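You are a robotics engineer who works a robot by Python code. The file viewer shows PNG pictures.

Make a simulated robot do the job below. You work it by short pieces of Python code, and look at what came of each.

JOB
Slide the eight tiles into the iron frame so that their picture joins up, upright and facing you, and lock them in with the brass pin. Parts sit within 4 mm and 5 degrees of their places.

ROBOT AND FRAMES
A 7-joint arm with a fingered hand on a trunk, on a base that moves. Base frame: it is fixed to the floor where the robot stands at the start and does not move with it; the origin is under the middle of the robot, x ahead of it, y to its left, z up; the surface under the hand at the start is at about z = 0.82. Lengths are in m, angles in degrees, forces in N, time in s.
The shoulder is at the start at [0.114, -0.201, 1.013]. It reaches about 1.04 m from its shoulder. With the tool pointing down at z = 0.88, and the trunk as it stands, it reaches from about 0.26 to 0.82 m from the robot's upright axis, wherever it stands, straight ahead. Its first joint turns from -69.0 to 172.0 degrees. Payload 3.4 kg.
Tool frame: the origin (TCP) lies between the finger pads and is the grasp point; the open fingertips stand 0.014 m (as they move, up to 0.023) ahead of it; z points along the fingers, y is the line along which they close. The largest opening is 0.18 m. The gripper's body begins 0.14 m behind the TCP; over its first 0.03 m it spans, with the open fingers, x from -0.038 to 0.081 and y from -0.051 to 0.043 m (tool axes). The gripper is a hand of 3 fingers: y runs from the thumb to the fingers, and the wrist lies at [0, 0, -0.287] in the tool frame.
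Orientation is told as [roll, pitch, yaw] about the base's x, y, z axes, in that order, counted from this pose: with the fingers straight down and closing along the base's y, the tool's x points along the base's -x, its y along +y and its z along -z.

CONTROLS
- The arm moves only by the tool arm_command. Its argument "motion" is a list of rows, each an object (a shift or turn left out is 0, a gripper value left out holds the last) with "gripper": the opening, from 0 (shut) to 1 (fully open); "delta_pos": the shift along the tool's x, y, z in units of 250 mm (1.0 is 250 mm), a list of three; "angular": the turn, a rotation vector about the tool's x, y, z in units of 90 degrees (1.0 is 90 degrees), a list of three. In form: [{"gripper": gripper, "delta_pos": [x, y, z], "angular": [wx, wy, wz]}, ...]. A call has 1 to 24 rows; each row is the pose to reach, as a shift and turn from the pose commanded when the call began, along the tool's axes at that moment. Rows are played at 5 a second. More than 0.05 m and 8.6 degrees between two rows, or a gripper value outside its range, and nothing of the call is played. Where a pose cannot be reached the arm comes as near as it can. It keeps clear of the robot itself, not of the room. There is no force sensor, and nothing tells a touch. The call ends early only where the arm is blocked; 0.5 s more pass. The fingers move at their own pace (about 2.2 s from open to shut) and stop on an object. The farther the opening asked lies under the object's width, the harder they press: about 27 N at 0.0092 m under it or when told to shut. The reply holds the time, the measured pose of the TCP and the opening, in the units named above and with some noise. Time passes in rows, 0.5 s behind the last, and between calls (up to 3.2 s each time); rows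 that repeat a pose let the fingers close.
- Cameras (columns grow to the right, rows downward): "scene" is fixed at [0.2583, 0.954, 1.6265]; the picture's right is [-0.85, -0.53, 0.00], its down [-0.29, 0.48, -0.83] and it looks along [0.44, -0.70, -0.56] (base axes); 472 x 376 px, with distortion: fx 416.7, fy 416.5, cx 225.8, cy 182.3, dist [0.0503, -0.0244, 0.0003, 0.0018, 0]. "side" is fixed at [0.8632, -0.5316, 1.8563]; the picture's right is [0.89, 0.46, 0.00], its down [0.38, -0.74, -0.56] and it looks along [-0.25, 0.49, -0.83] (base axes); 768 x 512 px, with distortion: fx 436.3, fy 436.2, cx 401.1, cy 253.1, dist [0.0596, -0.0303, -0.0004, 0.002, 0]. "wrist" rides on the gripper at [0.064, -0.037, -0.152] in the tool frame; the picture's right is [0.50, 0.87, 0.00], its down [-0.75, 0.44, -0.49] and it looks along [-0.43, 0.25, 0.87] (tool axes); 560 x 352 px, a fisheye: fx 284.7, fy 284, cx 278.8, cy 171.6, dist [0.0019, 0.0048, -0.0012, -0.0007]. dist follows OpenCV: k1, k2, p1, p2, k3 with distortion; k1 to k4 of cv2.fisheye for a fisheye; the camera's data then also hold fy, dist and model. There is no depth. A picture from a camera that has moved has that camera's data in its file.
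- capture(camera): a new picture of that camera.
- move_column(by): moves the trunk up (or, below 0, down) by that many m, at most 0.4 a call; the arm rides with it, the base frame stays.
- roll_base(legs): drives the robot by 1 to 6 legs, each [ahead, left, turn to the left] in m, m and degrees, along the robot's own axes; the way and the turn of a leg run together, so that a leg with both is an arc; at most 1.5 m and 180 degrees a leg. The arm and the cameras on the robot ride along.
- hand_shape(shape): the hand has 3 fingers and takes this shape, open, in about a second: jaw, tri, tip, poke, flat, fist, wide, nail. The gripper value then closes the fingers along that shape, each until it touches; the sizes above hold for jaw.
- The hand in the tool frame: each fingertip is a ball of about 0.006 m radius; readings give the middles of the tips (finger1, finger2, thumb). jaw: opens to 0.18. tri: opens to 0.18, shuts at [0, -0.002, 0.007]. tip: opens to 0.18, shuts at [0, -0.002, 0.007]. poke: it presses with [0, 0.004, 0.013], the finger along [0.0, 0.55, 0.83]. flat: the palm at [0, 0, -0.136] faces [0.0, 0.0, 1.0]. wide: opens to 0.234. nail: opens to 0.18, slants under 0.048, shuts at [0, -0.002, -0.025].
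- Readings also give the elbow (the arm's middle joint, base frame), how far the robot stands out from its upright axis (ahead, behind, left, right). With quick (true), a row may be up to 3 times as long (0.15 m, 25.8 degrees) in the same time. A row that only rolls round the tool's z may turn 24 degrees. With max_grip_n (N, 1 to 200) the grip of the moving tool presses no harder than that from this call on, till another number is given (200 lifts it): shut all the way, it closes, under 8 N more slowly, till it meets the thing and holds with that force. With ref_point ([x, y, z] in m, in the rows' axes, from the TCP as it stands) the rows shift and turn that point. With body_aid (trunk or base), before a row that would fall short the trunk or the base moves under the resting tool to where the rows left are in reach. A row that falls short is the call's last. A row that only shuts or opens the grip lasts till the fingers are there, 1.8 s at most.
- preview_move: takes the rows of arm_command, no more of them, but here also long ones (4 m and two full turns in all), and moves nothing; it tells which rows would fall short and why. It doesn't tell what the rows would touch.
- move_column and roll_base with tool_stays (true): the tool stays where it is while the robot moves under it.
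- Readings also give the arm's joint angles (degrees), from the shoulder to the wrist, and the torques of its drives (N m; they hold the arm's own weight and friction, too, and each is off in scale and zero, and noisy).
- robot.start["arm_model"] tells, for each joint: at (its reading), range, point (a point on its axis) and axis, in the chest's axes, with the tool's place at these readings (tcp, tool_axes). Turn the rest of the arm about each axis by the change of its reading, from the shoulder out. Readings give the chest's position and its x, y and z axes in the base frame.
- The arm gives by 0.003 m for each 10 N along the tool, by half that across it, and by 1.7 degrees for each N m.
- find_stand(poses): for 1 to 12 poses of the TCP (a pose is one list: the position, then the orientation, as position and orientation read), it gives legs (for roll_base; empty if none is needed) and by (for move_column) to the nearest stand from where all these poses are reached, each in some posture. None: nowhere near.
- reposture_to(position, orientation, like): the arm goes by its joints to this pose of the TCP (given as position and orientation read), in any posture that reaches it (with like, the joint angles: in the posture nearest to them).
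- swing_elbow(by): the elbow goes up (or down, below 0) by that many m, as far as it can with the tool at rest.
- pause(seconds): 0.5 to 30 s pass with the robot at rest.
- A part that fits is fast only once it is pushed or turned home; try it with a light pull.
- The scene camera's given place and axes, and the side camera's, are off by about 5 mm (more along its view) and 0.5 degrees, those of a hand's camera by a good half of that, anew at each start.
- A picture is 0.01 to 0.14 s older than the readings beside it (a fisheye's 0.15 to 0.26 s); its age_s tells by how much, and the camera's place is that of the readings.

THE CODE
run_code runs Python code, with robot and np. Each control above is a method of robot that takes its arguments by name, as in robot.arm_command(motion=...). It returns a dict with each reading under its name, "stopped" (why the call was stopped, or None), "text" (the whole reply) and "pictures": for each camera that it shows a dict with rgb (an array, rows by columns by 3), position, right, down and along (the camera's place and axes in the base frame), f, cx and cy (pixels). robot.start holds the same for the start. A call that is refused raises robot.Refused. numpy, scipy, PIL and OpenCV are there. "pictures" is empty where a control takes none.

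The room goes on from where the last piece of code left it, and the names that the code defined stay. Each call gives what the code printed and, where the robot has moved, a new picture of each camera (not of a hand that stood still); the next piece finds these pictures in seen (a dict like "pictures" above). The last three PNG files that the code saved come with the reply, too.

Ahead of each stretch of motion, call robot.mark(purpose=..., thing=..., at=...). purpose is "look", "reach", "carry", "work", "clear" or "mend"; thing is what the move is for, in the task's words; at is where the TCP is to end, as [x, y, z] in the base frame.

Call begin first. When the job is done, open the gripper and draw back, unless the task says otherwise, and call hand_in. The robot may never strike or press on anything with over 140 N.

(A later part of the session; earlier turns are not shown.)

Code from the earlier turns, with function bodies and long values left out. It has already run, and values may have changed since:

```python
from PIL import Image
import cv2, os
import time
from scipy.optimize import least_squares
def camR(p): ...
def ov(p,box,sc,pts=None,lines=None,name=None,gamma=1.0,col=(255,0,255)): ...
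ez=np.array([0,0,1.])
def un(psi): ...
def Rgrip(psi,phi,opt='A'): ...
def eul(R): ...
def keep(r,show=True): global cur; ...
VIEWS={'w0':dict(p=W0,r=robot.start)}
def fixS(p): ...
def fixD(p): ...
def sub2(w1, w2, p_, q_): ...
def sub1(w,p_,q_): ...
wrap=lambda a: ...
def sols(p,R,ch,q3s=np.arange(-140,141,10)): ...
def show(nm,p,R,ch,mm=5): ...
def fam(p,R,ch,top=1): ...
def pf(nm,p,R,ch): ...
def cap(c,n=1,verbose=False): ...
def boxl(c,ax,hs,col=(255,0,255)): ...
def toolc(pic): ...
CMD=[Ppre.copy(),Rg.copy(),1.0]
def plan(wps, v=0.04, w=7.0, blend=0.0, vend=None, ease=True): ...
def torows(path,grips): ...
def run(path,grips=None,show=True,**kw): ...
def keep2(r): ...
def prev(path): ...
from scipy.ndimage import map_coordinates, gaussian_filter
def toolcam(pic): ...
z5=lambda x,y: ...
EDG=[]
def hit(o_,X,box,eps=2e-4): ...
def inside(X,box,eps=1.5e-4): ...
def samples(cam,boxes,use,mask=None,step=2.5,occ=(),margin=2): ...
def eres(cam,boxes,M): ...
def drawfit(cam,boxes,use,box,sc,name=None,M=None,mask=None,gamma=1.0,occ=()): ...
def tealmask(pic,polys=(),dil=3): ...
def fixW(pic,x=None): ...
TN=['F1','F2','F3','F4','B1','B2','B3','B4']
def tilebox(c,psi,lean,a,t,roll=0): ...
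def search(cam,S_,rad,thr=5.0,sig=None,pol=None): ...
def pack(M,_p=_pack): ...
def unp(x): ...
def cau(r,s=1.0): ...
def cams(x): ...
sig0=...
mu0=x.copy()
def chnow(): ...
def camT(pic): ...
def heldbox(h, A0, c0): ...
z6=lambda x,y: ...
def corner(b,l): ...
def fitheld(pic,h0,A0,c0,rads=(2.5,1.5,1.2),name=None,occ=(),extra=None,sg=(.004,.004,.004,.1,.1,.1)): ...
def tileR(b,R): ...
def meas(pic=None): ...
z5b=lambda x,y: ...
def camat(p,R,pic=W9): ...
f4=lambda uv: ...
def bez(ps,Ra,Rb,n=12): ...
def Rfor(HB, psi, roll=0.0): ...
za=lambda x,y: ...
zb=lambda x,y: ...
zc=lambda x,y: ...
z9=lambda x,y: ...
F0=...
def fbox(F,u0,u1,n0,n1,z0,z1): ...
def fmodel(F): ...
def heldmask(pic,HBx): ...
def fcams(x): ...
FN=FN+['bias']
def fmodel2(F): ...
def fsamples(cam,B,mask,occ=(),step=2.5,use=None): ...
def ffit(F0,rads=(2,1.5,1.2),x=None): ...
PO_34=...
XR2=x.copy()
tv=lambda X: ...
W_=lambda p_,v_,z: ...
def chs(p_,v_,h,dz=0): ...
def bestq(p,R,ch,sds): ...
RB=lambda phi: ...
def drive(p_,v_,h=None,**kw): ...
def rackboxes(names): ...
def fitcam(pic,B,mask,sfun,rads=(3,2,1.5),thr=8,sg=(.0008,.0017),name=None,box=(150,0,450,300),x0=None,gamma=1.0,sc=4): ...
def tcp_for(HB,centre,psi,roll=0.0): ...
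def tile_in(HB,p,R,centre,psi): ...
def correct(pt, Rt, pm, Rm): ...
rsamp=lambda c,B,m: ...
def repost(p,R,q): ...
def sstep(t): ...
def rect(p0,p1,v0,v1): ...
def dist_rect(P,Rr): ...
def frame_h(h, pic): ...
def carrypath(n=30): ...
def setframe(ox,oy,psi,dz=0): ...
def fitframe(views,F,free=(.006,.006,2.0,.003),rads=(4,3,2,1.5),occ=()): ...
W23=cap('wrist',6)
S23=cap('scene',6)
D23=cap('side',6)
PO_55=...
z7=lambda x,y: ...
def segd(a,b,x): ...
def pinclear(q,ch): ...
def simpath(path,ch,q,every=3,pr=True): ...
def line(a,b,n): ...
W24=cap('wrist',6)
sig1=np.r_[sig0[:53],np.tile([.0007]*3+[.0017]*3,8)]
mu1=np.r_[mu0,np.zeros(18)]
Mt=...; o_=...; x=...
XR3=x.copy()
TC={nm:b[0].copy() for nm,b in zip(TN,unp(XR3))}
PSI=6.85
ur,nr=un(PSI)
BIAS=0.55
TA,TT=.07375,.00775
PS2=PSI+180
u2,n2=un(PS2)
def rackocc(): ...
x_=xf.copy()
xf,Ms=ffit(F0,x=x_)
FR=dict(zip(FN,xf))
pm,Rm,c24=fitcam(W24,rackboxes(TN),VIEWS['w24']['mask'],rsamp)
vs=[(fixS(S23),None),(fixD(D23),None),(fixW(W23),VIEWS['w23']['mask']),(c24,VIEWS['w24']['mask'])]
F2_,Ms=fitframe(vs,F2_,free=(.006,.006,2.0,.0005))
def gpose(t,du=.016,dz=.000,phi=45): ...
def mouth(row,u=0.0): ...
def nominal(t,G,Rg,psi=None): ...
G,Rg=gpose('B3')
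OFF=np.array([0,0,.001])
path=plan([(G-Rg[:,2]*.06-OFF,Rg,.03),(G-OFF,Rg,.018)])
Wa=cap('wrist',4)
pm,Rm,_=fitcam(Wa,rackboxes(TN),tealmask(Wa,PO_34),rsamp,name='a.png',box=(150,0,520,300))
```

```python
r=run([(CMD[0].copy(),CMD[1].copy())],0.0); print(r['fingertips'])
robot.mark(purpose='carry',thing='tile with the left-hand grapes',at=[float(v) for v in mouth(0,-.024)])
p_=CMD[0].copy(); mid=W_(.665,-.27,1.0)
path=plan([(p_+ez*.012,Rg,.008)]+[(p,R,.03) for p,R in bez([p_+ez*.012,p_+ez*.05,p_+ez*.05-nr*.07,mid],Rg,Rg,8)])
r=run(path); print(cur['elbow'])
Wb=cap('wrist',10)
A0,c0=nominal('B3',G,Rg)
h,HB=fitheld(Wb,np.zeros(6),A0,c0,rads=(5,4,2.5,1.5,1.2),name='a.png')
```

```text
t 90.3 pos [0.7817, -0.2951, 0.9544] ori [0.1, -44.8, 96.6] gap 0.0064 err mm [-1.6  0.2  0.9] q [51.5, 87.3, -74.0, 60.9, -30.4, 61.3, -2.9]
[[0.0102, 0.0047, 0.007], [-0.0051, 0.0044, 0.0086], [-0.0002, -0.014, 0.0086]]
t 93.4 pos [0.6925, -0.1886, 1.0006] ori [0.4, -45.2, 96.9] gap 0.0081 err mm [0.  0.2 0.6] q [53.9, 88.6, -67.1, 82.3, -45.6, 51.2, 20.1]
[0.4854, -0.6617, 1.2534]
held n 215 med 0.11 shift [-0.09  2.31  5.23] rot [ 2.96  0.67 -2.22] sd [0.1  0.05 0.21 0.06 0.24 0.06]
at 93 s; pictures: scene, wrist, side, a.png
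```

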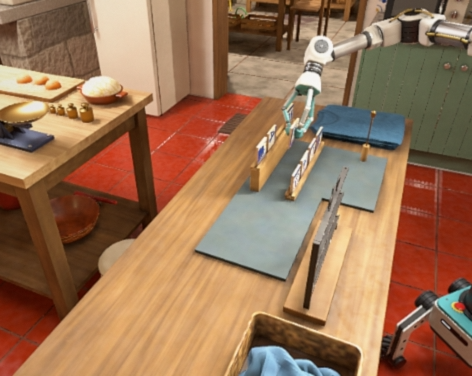

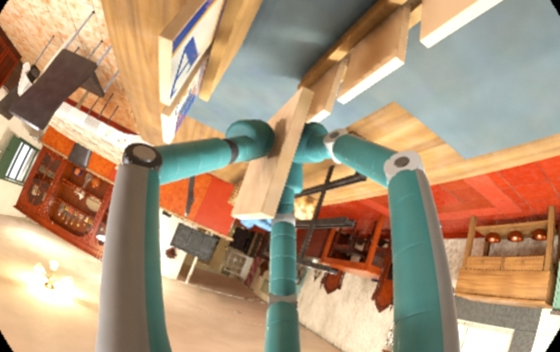

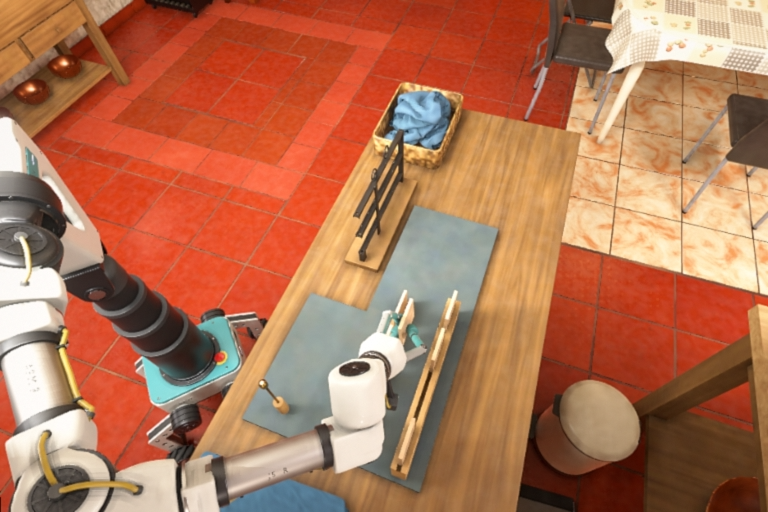

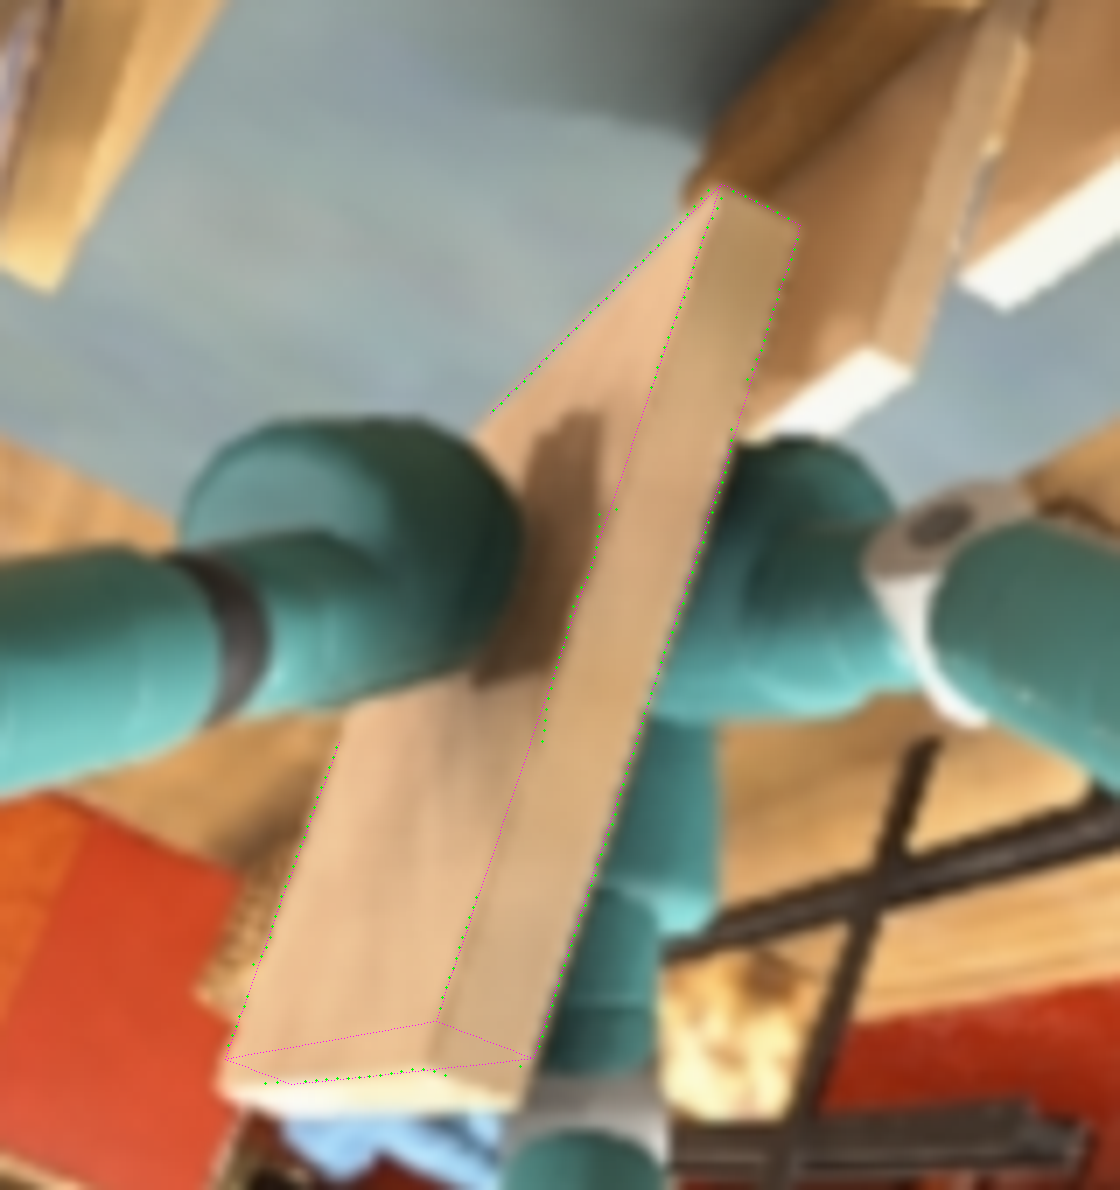

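```python
def thumbmask(shape=(352,560)):
    th=np.zeros(shape,np.uint8); cv2.fillPoly(th,[np.array([(215,125),(240,115),(268,118),(278,135),(273,155),(240,168),(215,170)],np.int32)],1); return th>0
THM=thumbmask()
def escore(ct,b,mask,imf,occ=()):
    S_=samples(ct,[b],[0],mask,step=1.5,occ=occ)
    if not S_: return 0
    uv=np.array([x[3] for x in S_]); nn=np.array([x[4] for x in S_]); w=np.array([(1.0 if x[5] else 0.5)*(1.0 if EDG[x[1]][0]==2 else 2.0) for x in S_])
    f=lambda Q:np.stack([map_coordinates(imf[...,c],[Q[:,1],Q[:,0]],order=1) for c in range(3)],-1)
    g=np.linalg.norm(f(uv+nn*.7)-f(uv-nn*.7),axis=1)/np.sqrt(3)
    return (w*np.sqrt(np.minimum(g,50))).sum()/w.sum()
def fitheld(pic,h0,A0,c0,name=None,occ=(),extra=None,sg=(.002,.002,.002,.05,.05,.05),ns=14,spread=1.0,thr=3.5,box=(200,60,360,240),seed=0):
    ct=camT(pic); m2=THM if extra is None else THM|extra; h0=np.array(h0,float); rng=np.random.default_rng(seed); res=[]
    for s_ in range(ns):
        h=h0+(rng.normal(size=6)*np.array([.0015,.001,.0015,.03,.03,.02])*spread if s_ else 0)
        for rad in(4,2.5,1.5):
            M=pack(search(ct,samples(ct,[heldbox(h,A0,c0)],[0],m2,step=1.5,occ=occ),rad,thr))
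            h=least_squares(lambda x:np.r_[0.6*cau((eres(ct,[heldbox(x,A0,c0)],M)+BIAS*M['c'])*np.sqrt(M['w'])/(0.15*rad)),(x-h0)/np.array(sg)],h,x_scale=[.001]*3+[.02]*3,max_nfev=8).x
        res.append((escore(ct,heldbox(h,A0,c0),m2,pic['f32'],occ)-0.01*np.sum(((h-h0)/np.array(sg))**2),h))
    res.sort(key=lambda a:-a[0]); h=res[0][1]
    for rad in(1.5,1.2):
        M=pack(search(ct,samples(ct,[heldbox(h,A0,c0)],[0],m2,step=1.0,occ=occ),rad,thr))
        o_=least_squares(lambda x:np.r_[0.5*cau((eres(ct,[heldbox(x,A0,c0)],M)+BIAS*M['c'])*np.sqrt(M['w'])/0.25),(x-h0)/np.array(sg)],h,x_scale=[.001]*3+[.02]*3); h=o_.x
    b=heldbox(h,A0,c0); rr=eres(ct,[b],M)+BIAS*M['c']
    print('held n',len(rr),'med',np.round(np.median(np.abs(rr)),2),'shift',np.round(h[:3]*1000,2),'rot',np.round(np.degrees(h[3:]),2),'scores',np.round([a[0] for a in res[:5]],2))
    if name: drawfit(ct,[b],[0],box,6,name,M,m2,occ=occ)
    return h,b
t=time.time(); h,HB=fitheld(Wb,np.array([0.0005,0.001,0,.02,.02,0]),A0,c0,name='a.png'); print(time.time()-t); print(tileR(HB,Rg))
```

```text
held n 414 med 0.17 shift [ 0.83  1.13 -2.11] rot [ 2.6   1.05 -2.76] scores [5.37 5.37 5.37 5.37 5.37]
1.6174263954162598
psi -173.07 roll(lead down+) 1.05 lean -3.79
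at 93 s; pictures: a.png
```

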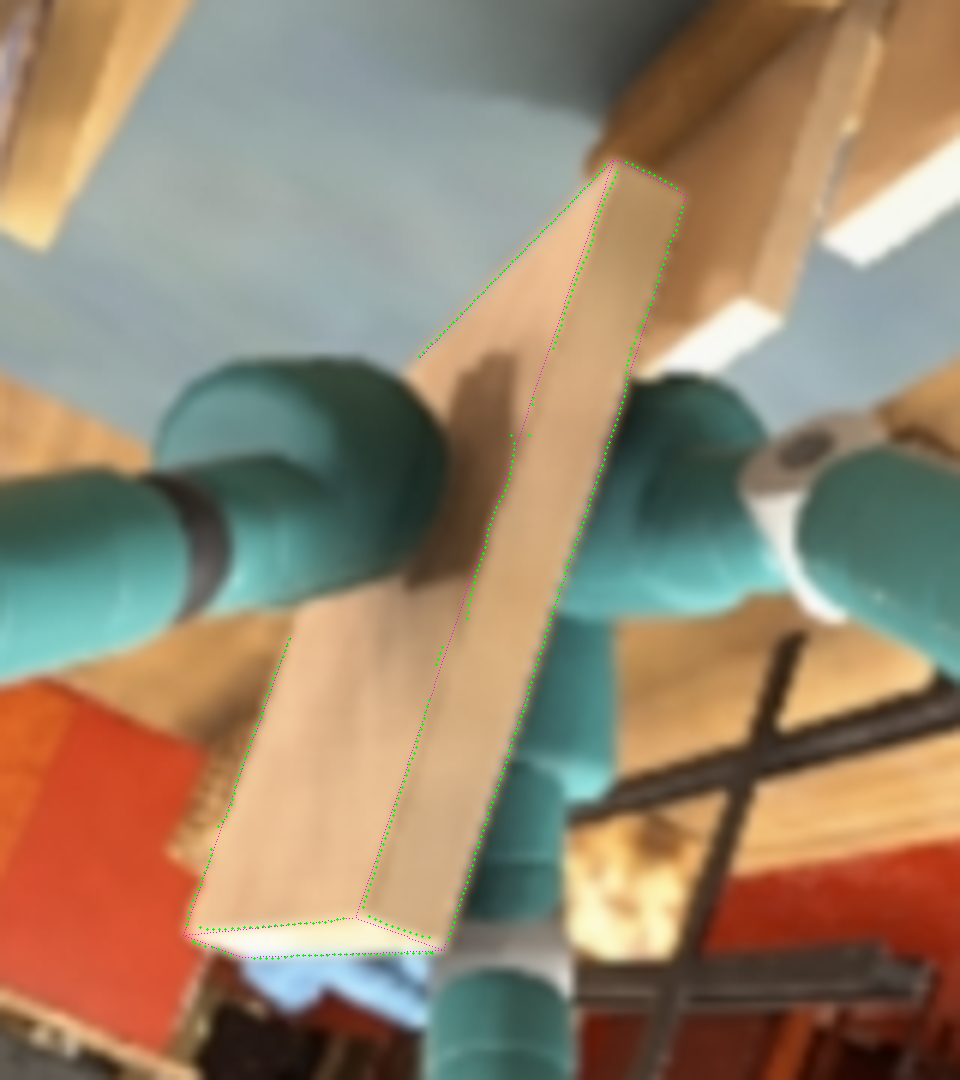

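```python
def fsamp2(c,B,m): return fsamples(c,B,m,step=1.0)
def tostand(HB,row,su=.012,via=None,v=.035):
    pt,Rt=tcp_for(HB,mouth(row,su+TA/2),F2_['psi']); pt=pt-OFF; uu,nn=un(F2_['psi'])
    via=[pt+uu*.10-nn*.03+ez*.035] if via is None else via
    path=plan([(p,R,v) for p,R in bez([CMD[0]]+via+[pt+uu*.05,pt+uu*.012],CMD[1],Rt,12)]+[(pt,Rt,.012)])
    return path
path=tostand(HB,0); print(len(path)); simpath(path,chnow(),cur['joint angles'])
r=run(path); print(cur['elbow'],pinclear(np.array(cur['joint angles']),chnow()))
def measure(row,h,A0,c0,name=('a.png','b.png'),sg=(.0006,.0004,.0006,.02,.02,.02),n=10,tiles=()):
    pic=cap('wrist',n)
    h2,HB=fitheld(pic,h,A0,c0,name=name[0],sg=sg,spread=0.4,ns=8)
    B=fmodel2(F2_)
    pm,Rm,c=fitcam(pic,B,heldmask(pic,HB),lambda c,B,m:fsamples(c,B,m,step=1.0,occ=tiles),rads=(2.5,2,1.5,1.2),thr=6,name=name[1],box=(150,40,330,340),gamma=.7,sc=4)
    print(tile_in(HB,pm,Rm,mouth(row,TA/2),F2_['psi']),'| true-cmd',np.round((pm-CMD[0])*1000,1))
    uu,nn=un(F2_['psi']); A=np.array([uu,nn,ez])
    for nm,l in(('lead top',(-1,0,1)),('lead bot',(-1,0,-1))):
        X=(pm+Rm@corner(HB,l)-mouth(row))@A.T; print('  ',nm,'u %.1f n %.2f gap to web %.2f'%(X[0]*1000,X[1]*1000,((FR['P']-FR['tw'])/2-abs(X[2]))*1000))
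    return pic,h2,HB,pm,Rm
Wc,h,HB,pm,Rm=measure(0,h,A0,c0)
```

```text
11
   [ 0.652 -0.266  0.996] [ 53.  89. -68.  85. -46.  49.  21.] m58 e0.0000 pin 0.165 [ 0.49 -0.67  1.25]
   [ 0.566 -0.233  0.967] [ 50.  92. -71. 100. -50.  36.  29.] m44 e0.0000 pin 0.105 [ 0.48 -0.68  1.26]
   [ 0.492 -0.184  0.933] [ 49.  88. -72. 108. -65.  29.  46.] m36 e0.0000 pin 0.050 [ 0.49 -0.66  1.24]
   [ 0.467 -0.122  0.916] [ 52.  78. -72. 106. -78.  30.  61.] m38 e0.0000 pin 0.044 [ 0.51 -0.62  1.2 ]
   [ 0.467 -0.119  0.916] [ 52.  77. -72. 106. -79.  31.  61.] m38 e0.0000 pin 0.044 [ 0.51 -0.61  1.2 ]
t 96.2 pos [0.4773, -0.0639, 0.9155] ori [5.4, -45.7, 93.4] gap 0.0081 err mm [-0.7 -1.7 -0.6] q [49.6, 77.9, -69.1, 106.9, -80.3, 30.7, 62.3]
[0.5052, -0.6118, 1.2019] 0.04475821839971118
held n 403 med 0.26 shift [ 0.98  1.19 -1.66] rot [ 2.66  1.37 -2.67] scores [5.8 5.8 5.8 5.8 5.8]
cam n 333 med 0.17 corr [ 1.83  0.7   1.31 -0.62  0.46  1.18] sd [0.16 0.2  0.31 1.18 0.67 0.49]
centre du,dn,dz mm [11.94  0.24 -1.16] yaw 0.01 roll 0.54 lean 0.03 | true-cmd [-0.1 -0.2  0.3]
   lead top u 11.6 n 0.23 gap to web 2.95
   lead bot u 12.3 n 0.26 gap to web -0.06
at 96 s; pictures: scene, wrist, side, a.png, b.png
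```

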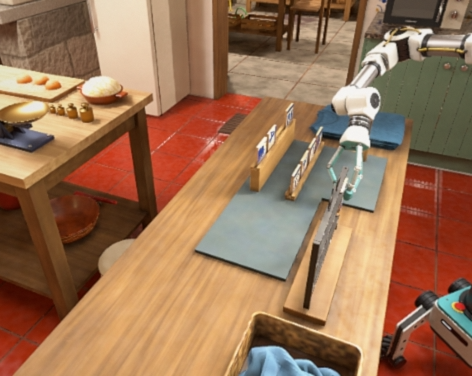

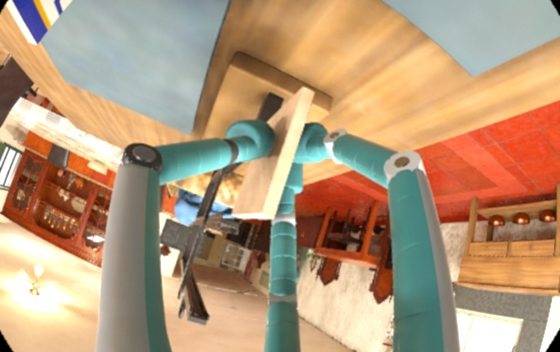

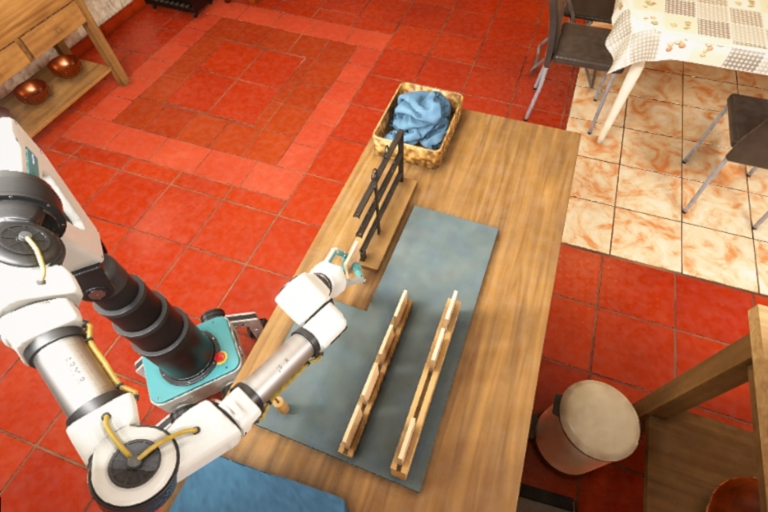

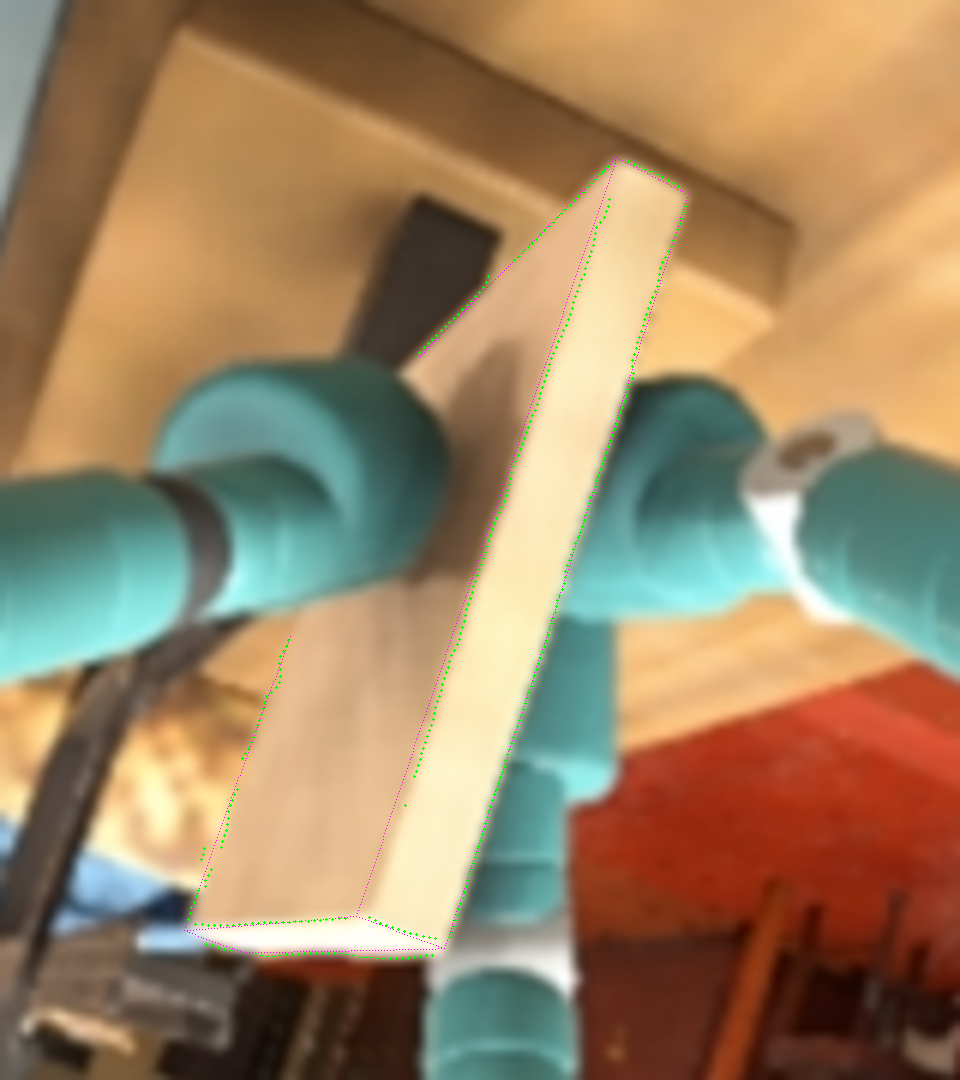

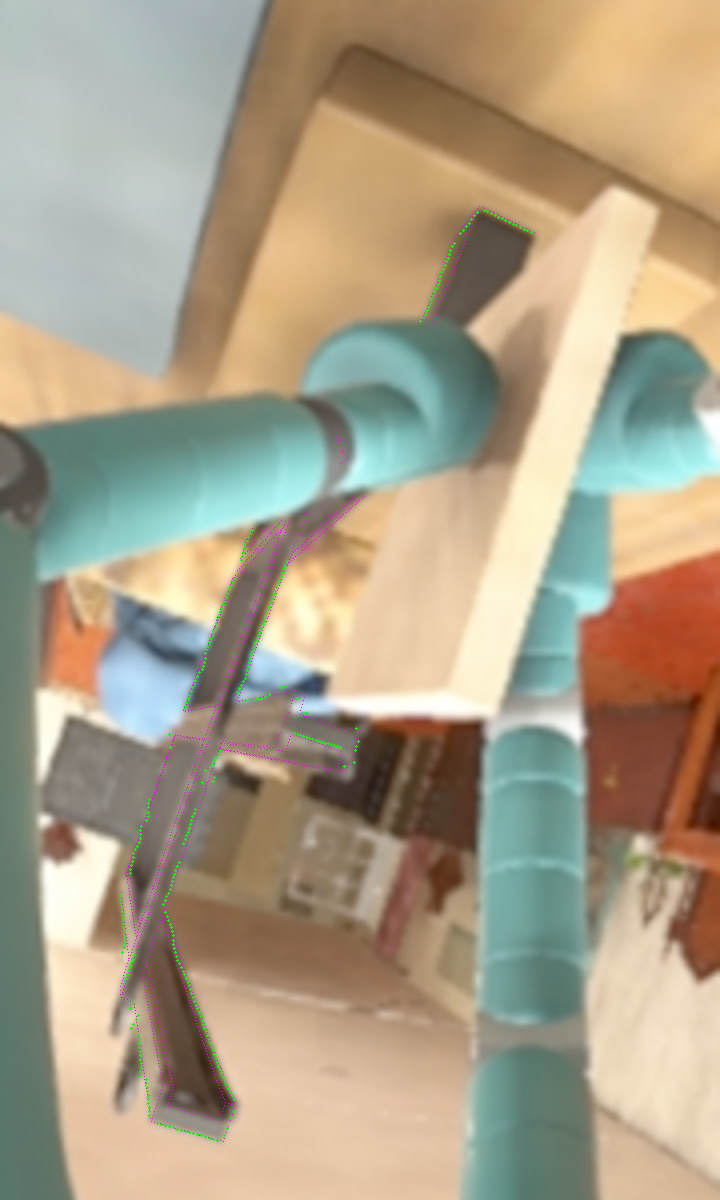

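```python
def camfrom(pic,pm,Rm):
    ct=camT(pic); q=dict(pic); q['position']=pm+Rm@ct['position']; q['right'],q['down'],q['along']=camR(ct)@Rm.T; return q
def worldbox(HB,pm,Rm): return (pm+Rm@HB[0],HB[1]@Rm.T,HB[2])
def zoomcheck(pic,HB,pm,Rm,name='a.png',box=(205,195,260,245),extra=()):
    c=camfrom(pic,pm,Rm); B=fmodel2(F2_)[:14]+[worldbox(HB,pm,Rm)]+list(extra)
    a=drawfit(c,B,range(len(B)),box,14,gamma=.7); b=ov(c,box,14,gamma=.7); Image.fromarray(np.hstack([a,b])).save(name)
zoomcheck(Wc,HB,pm,Rm)
Dc=cap('side',6); c=fixD(Dc); B=fmodel2(F2_)[:14]+[worldbox(HB,pm,Rm)]
Image.fromarray(np.hstack([drawfit(c,B,range(15),(325,195,390,285),10),ov(c,(325,195,390,285),10)])).save('b.png')
```

```text
at 96 s; pictures: a.png, b.png
```

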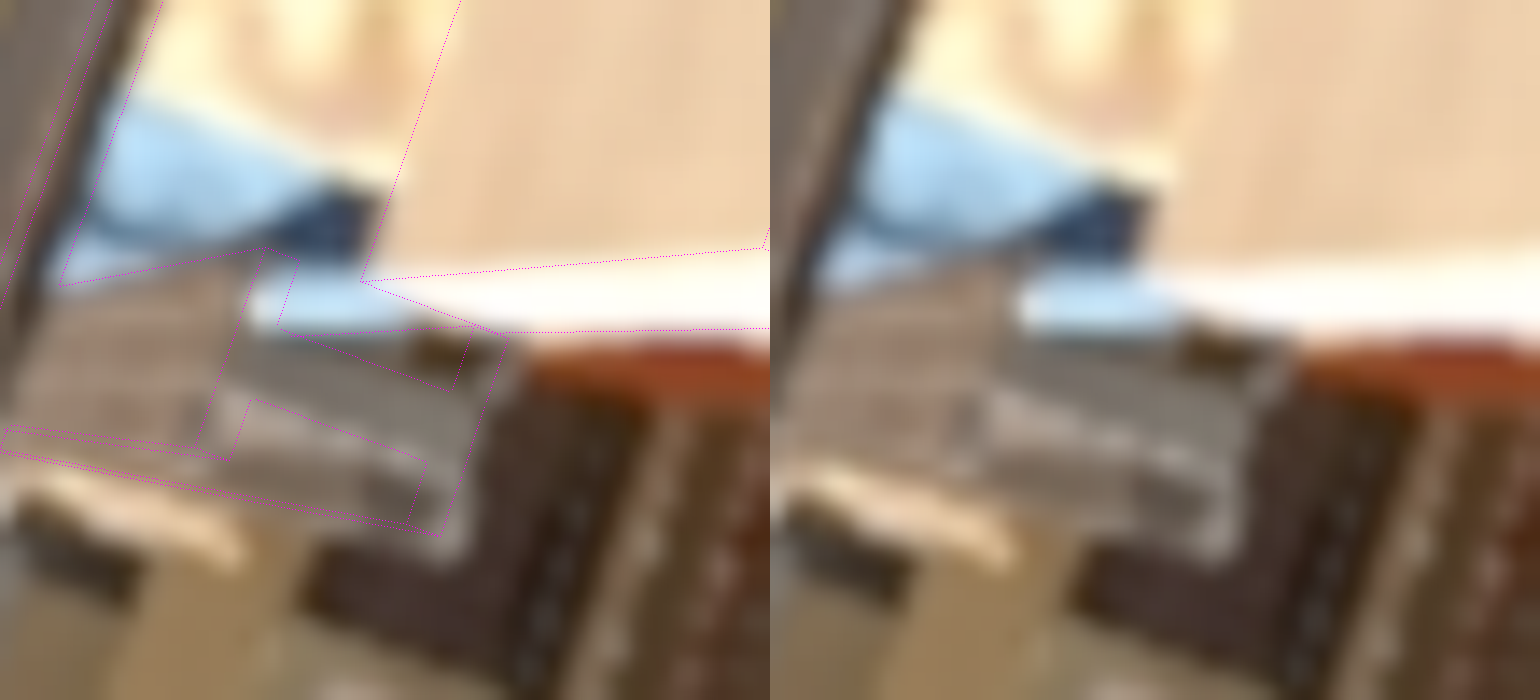

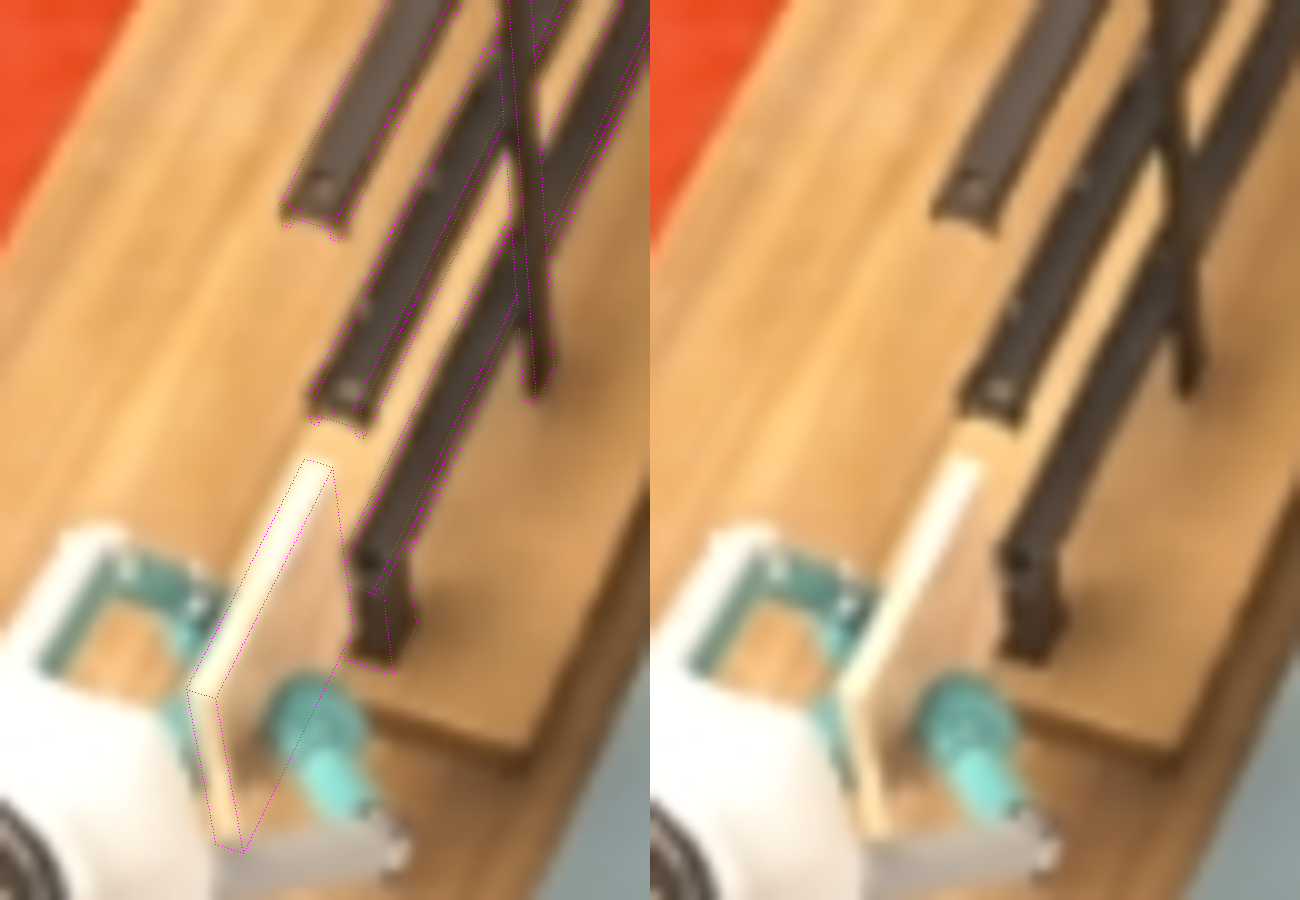

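```python
def aim(HB,pm,Rm,row,u_lead,dz=0.0,roll=0.0):
    pt,Rt=tcp_for(HB,mouth(row,u_lead+TA/2)+ez*dz,F2_['psi'],roll); return correct(pt,Rt,pm,Rm)
robot.mark(purpose='work',thing='tile with the left-hand grapes, into the lower channel',at=[float(v) for v in mouth(0,-.024)])
wp=[aim(HB,pm,Rm,0,u_) for u_ in(.007,-.005,-.025)]
r=run(plan([wp[0]+(.004,),wp[1]+(.004,),wp[2]+(.007,)],ease=False))
Wd,h,HB,pm,Rm=measure(0,h,A0,c0)
```

```text
t 98.2 pos [0.473, -0.0266, 0.9161] ori [5.4, -46.4, 93.5] gap 0.0081 err mm [-0.5 -1.1 -1.1] q [54.5, 72.7, -71.9, 103.9, -84.1, 31.9, 66.8]
held n 414 med 0.29 shift [ 0.91  1.29 -1.28] rot [ 2.73  1.88 -2.68] scores [5.76 5.76 5.76 5.76 5.76]
cam n 397 med 0.16 corr [ 1.42 -0.16  0.24 -0.81  1.78  1.85] sd [0.12 0.14 0.23 0.99 0.51 0.45]
centre du,dn,dz mm [-24.01  -0.26   0.39] yaw 0.03 roll 0.33 lean -0.06 | true-cmd [ 0.4 -1.4  0.7]
   lead top u -24.2 n -0.20 gap to web 1.27
   lead bot u -23.8 n -0.28 gap to web 1.61
at 98 s; pictures: scene, wrist, side, a.png, b.png
```

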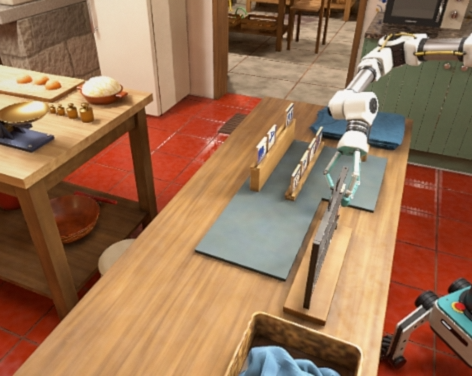

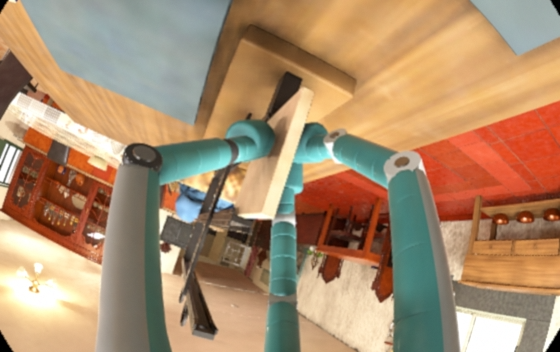

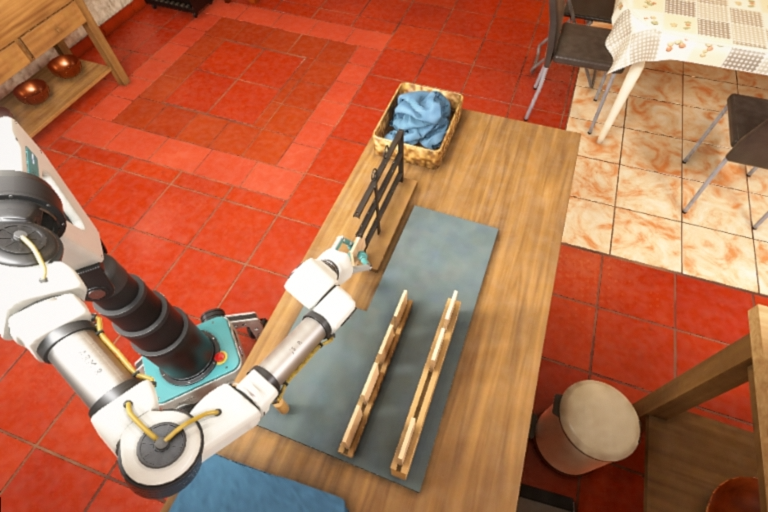

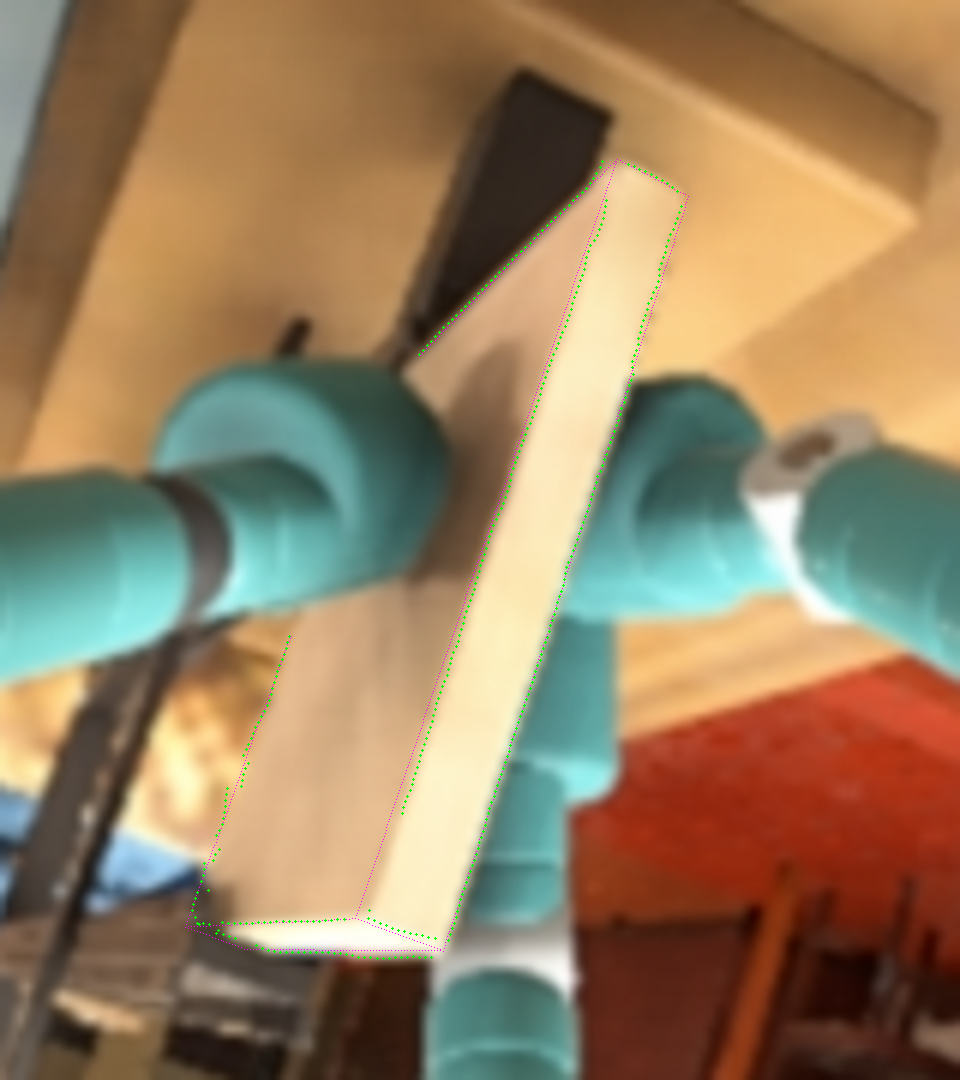

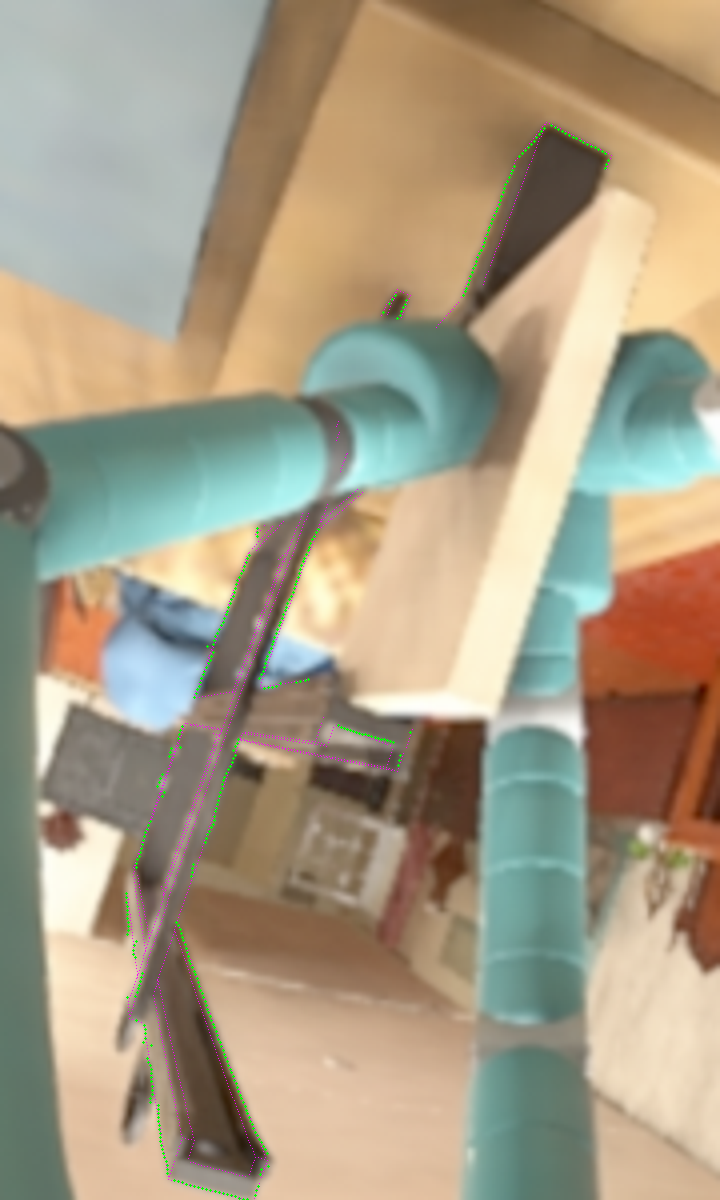

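```python
wp=aim(HB,pm,Rm,0,-.0765,dz=-.0006)
r=run(plan([wp+(.011,)]))
We=cap('wrist',4); Se=cap('scene',4); De=cap('side',4)
B=fmodel2(F2_); pm,Rm,c=fitcam(We,B,heldmask(We,HB),lambda c,B,m:fsamples(c,B,m,step=1.0),rads=(2.5,2,1.5),thr=6)
print(tile_in(HB,pm,Rm,mouth(0,TA/2),F2_['psi']),(pm-CMD[0])*1000)
Image.fromarray(np.hstack([drawfit(fixD(De),B,range(15),(325,150,425,280),7),drawfit(fixS(Se),B,range(15),(280,150,380,280),7)])).save('a.png')
def gp(t,a,b,phi): return TC[t]+u2*a+ez*b+n2*.004,Rgrip(PS2,phi)
G,Rg=gp('F4',-.005,.005,-45); uu,nn=un(F2_['psi'])
def leave(pre,Rg,via=None,v=.04):
    p_=CMD[0].copy(); R_=CMD[1].copy(); uu,nn=un(F2_['psi']); b=p_+uu*.055
    via=[b+uu*.06+ez*.03,pre-Rg[:,2]*.09+ez*.02] if via is None else via
    pts=bez([b]+via+[pre],R_,Rg,14)
    return plan([(b,R_,.025)]+[(p,R,v) for p,R in pts],w=7.5)
path=leave(G-Rg[:,2]*.06,Rg); print(len(path)); simpath(path+[(G,Rg)],chnow(),cur['joint angles'],every=2); prev(path+[(G,Rg)])
```

```text
t 100.0 pos [0.4668, 0.0271, 0.9169] ori [5.9, -46.9, 93.2] gap 0.0082 err mm [0.2 0.6 0.7] q [57.5, 64.9, -71.9, 98.9, -88.6, 34.5, 71.7]
cam n 679 med 0.17 corr [ 2.6  -0.06  0.47  1.79 -3.77  1.37] sd [0.08 0.14 0.14 0.8  0.43 0.32]
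centre du,dn,dz mm [-77.17   0.1    0.37] yaw 0.06 roll -0.12 lean 0.11 [ 0.0589 -0.8023  1.6255]
16
   [ 0.467 -0.041  0.916] [ 56.  67. -72.  99. -87.  34.  69.] m45 e0.0000 pin 0.048 [ 0.52 -0.54  1.17]
   [ 0.468 -0.089  0.918] [ 55.  73. -71. 103. -83.  34.  66.] m41 e0.0000 pin 0.053 [ 0.51 -0.58  1.19]
   [ 0.481 -0.131  0.935] [ 64.  73. -71. 103. -88.  56.  74.] m41 e0.0000 pin 0.102 [ 0.52 -0.57  1.21]
   [ 0.51  -0.189  0.953] [ 71.  71. -72.  98. -90.  77.  74.] m38 e0.0000 pin 0.134 [ 0.53 -0.56  1.22]
   [ 0.547 -0.254  0.965] [ 77.  69. -73.  91. -93.  94.  70.] m21 e0.0000 pin 0.151 [ 0.53 -0.54  1.23]
   [ 0.583 -0.32   0.969] [  81.   67.  -77.   84. -100.  107.   64.] m8 e0.0000 pin 0.156 [ 0.53 -0.52  1.24]
   [ 0.611 -0.377  0.959] [  82.   63.  -82.   77. -109.  115.   58.] m0 e0.0000 pin 0.148 [ 0.54 -0.5   1.24]
   [ 0.622 -0.415  0.934] [  85.   59.  -95.   72. -112.  115.   57.] m0 e0.0100 pin 0.138 [ 0.54 -0.47  1.24]
   [ 0.622 -0.463  0.886] [  82.   62. -100.   72. -112.  110.   58.] m5 e0.0000 pin 0.116 [ 0.53 -0.49  1.23]
preview: every row is in reach
fingertips at the last pose, as now bent (base frame): [[0.67, -0.393, 0.885], [0.668, -0.388, 0.88], [0.684, -0.388, 0.882]]
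at 100 s; pictures: scene, wrist, side, a.png
```

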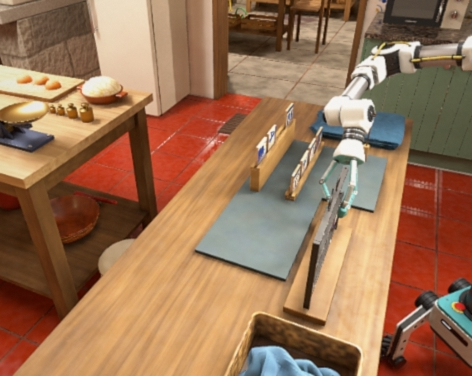

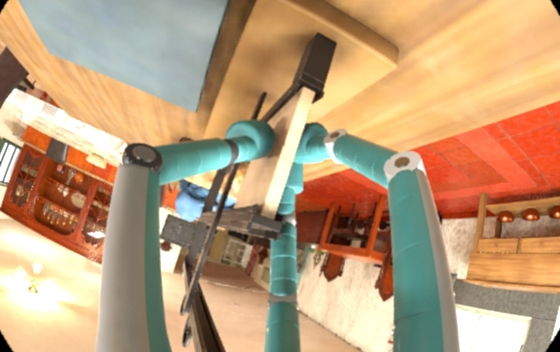

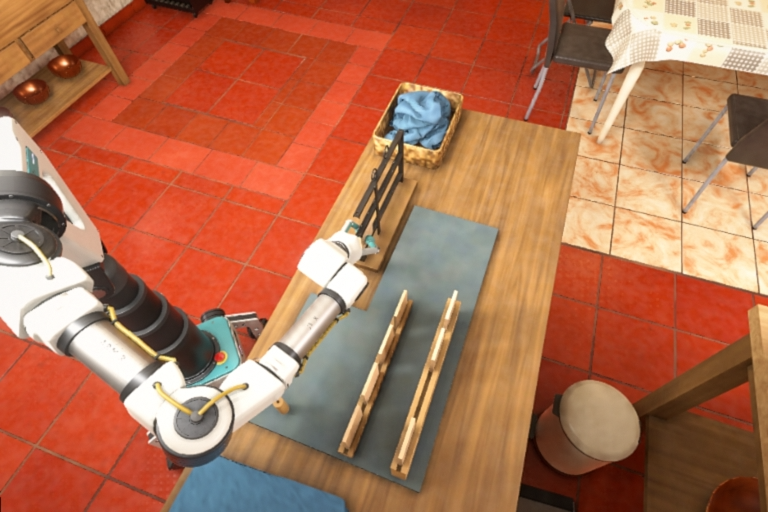

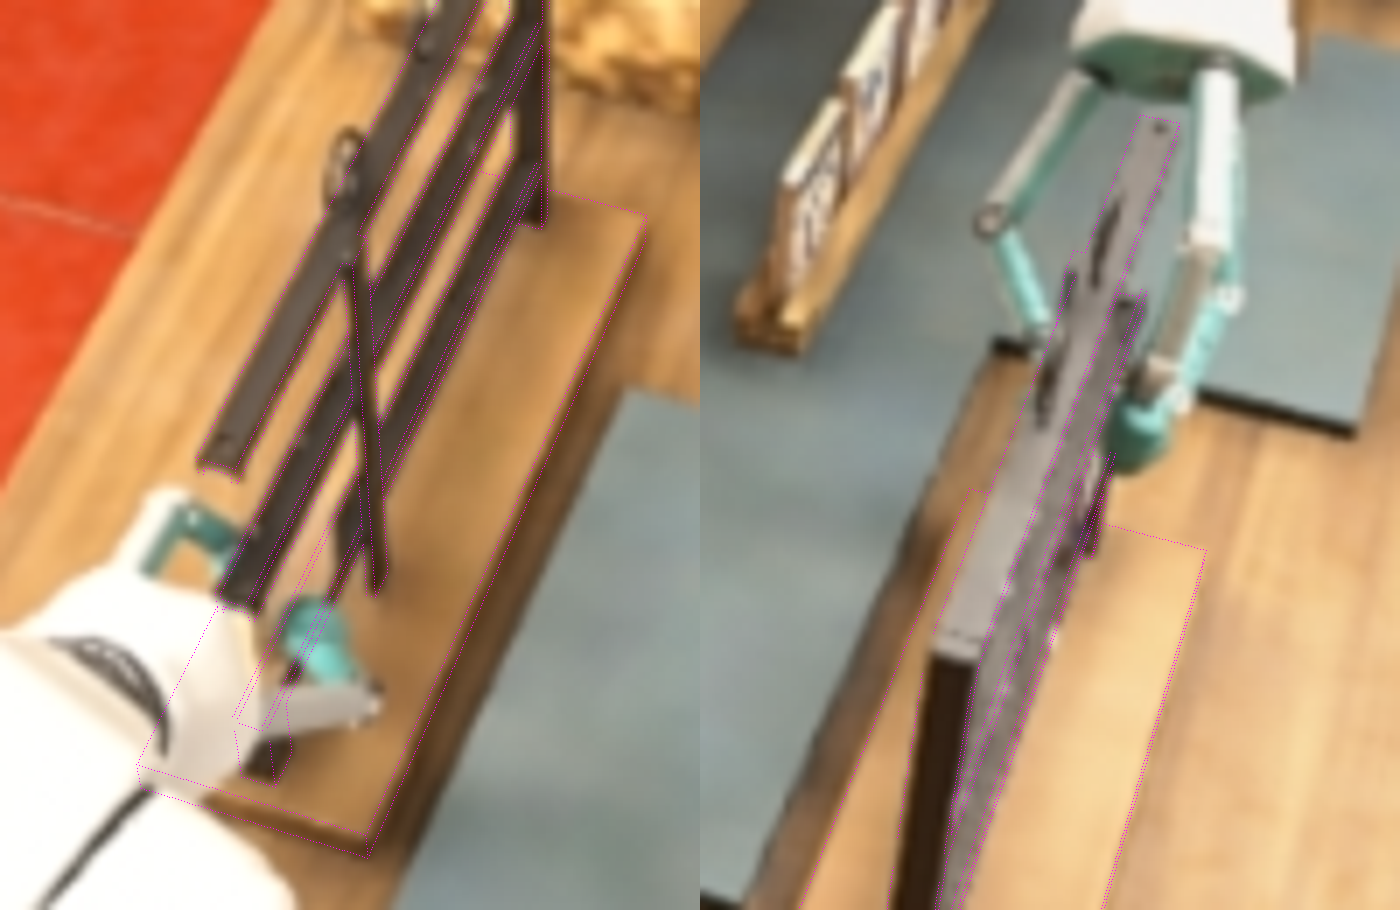

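```python
import inspect
pS=cap('scene',4); pD=cap('side',4); pW=cap('wrist',4)
Image.fromarray(cv2.resize(pS['rgb'],None,fx=2,fy=2,interpolation=cv2.INTER_CUBIC)).save('a.png')
Image.fromarray(cv2.resize(pD['rgb'],None,fx=2,fy=2,interpolation=cv2.INTER_CUBIC)).save('b.png')
Image.fromarray(cv2.resize(pW['rgb'],None,fx=2,fy=2,interpolation=cv2.INTER_CUBIC)).save('c.png')
```

```text
at 100 s; pictures: a.png, b.png, c.png
```

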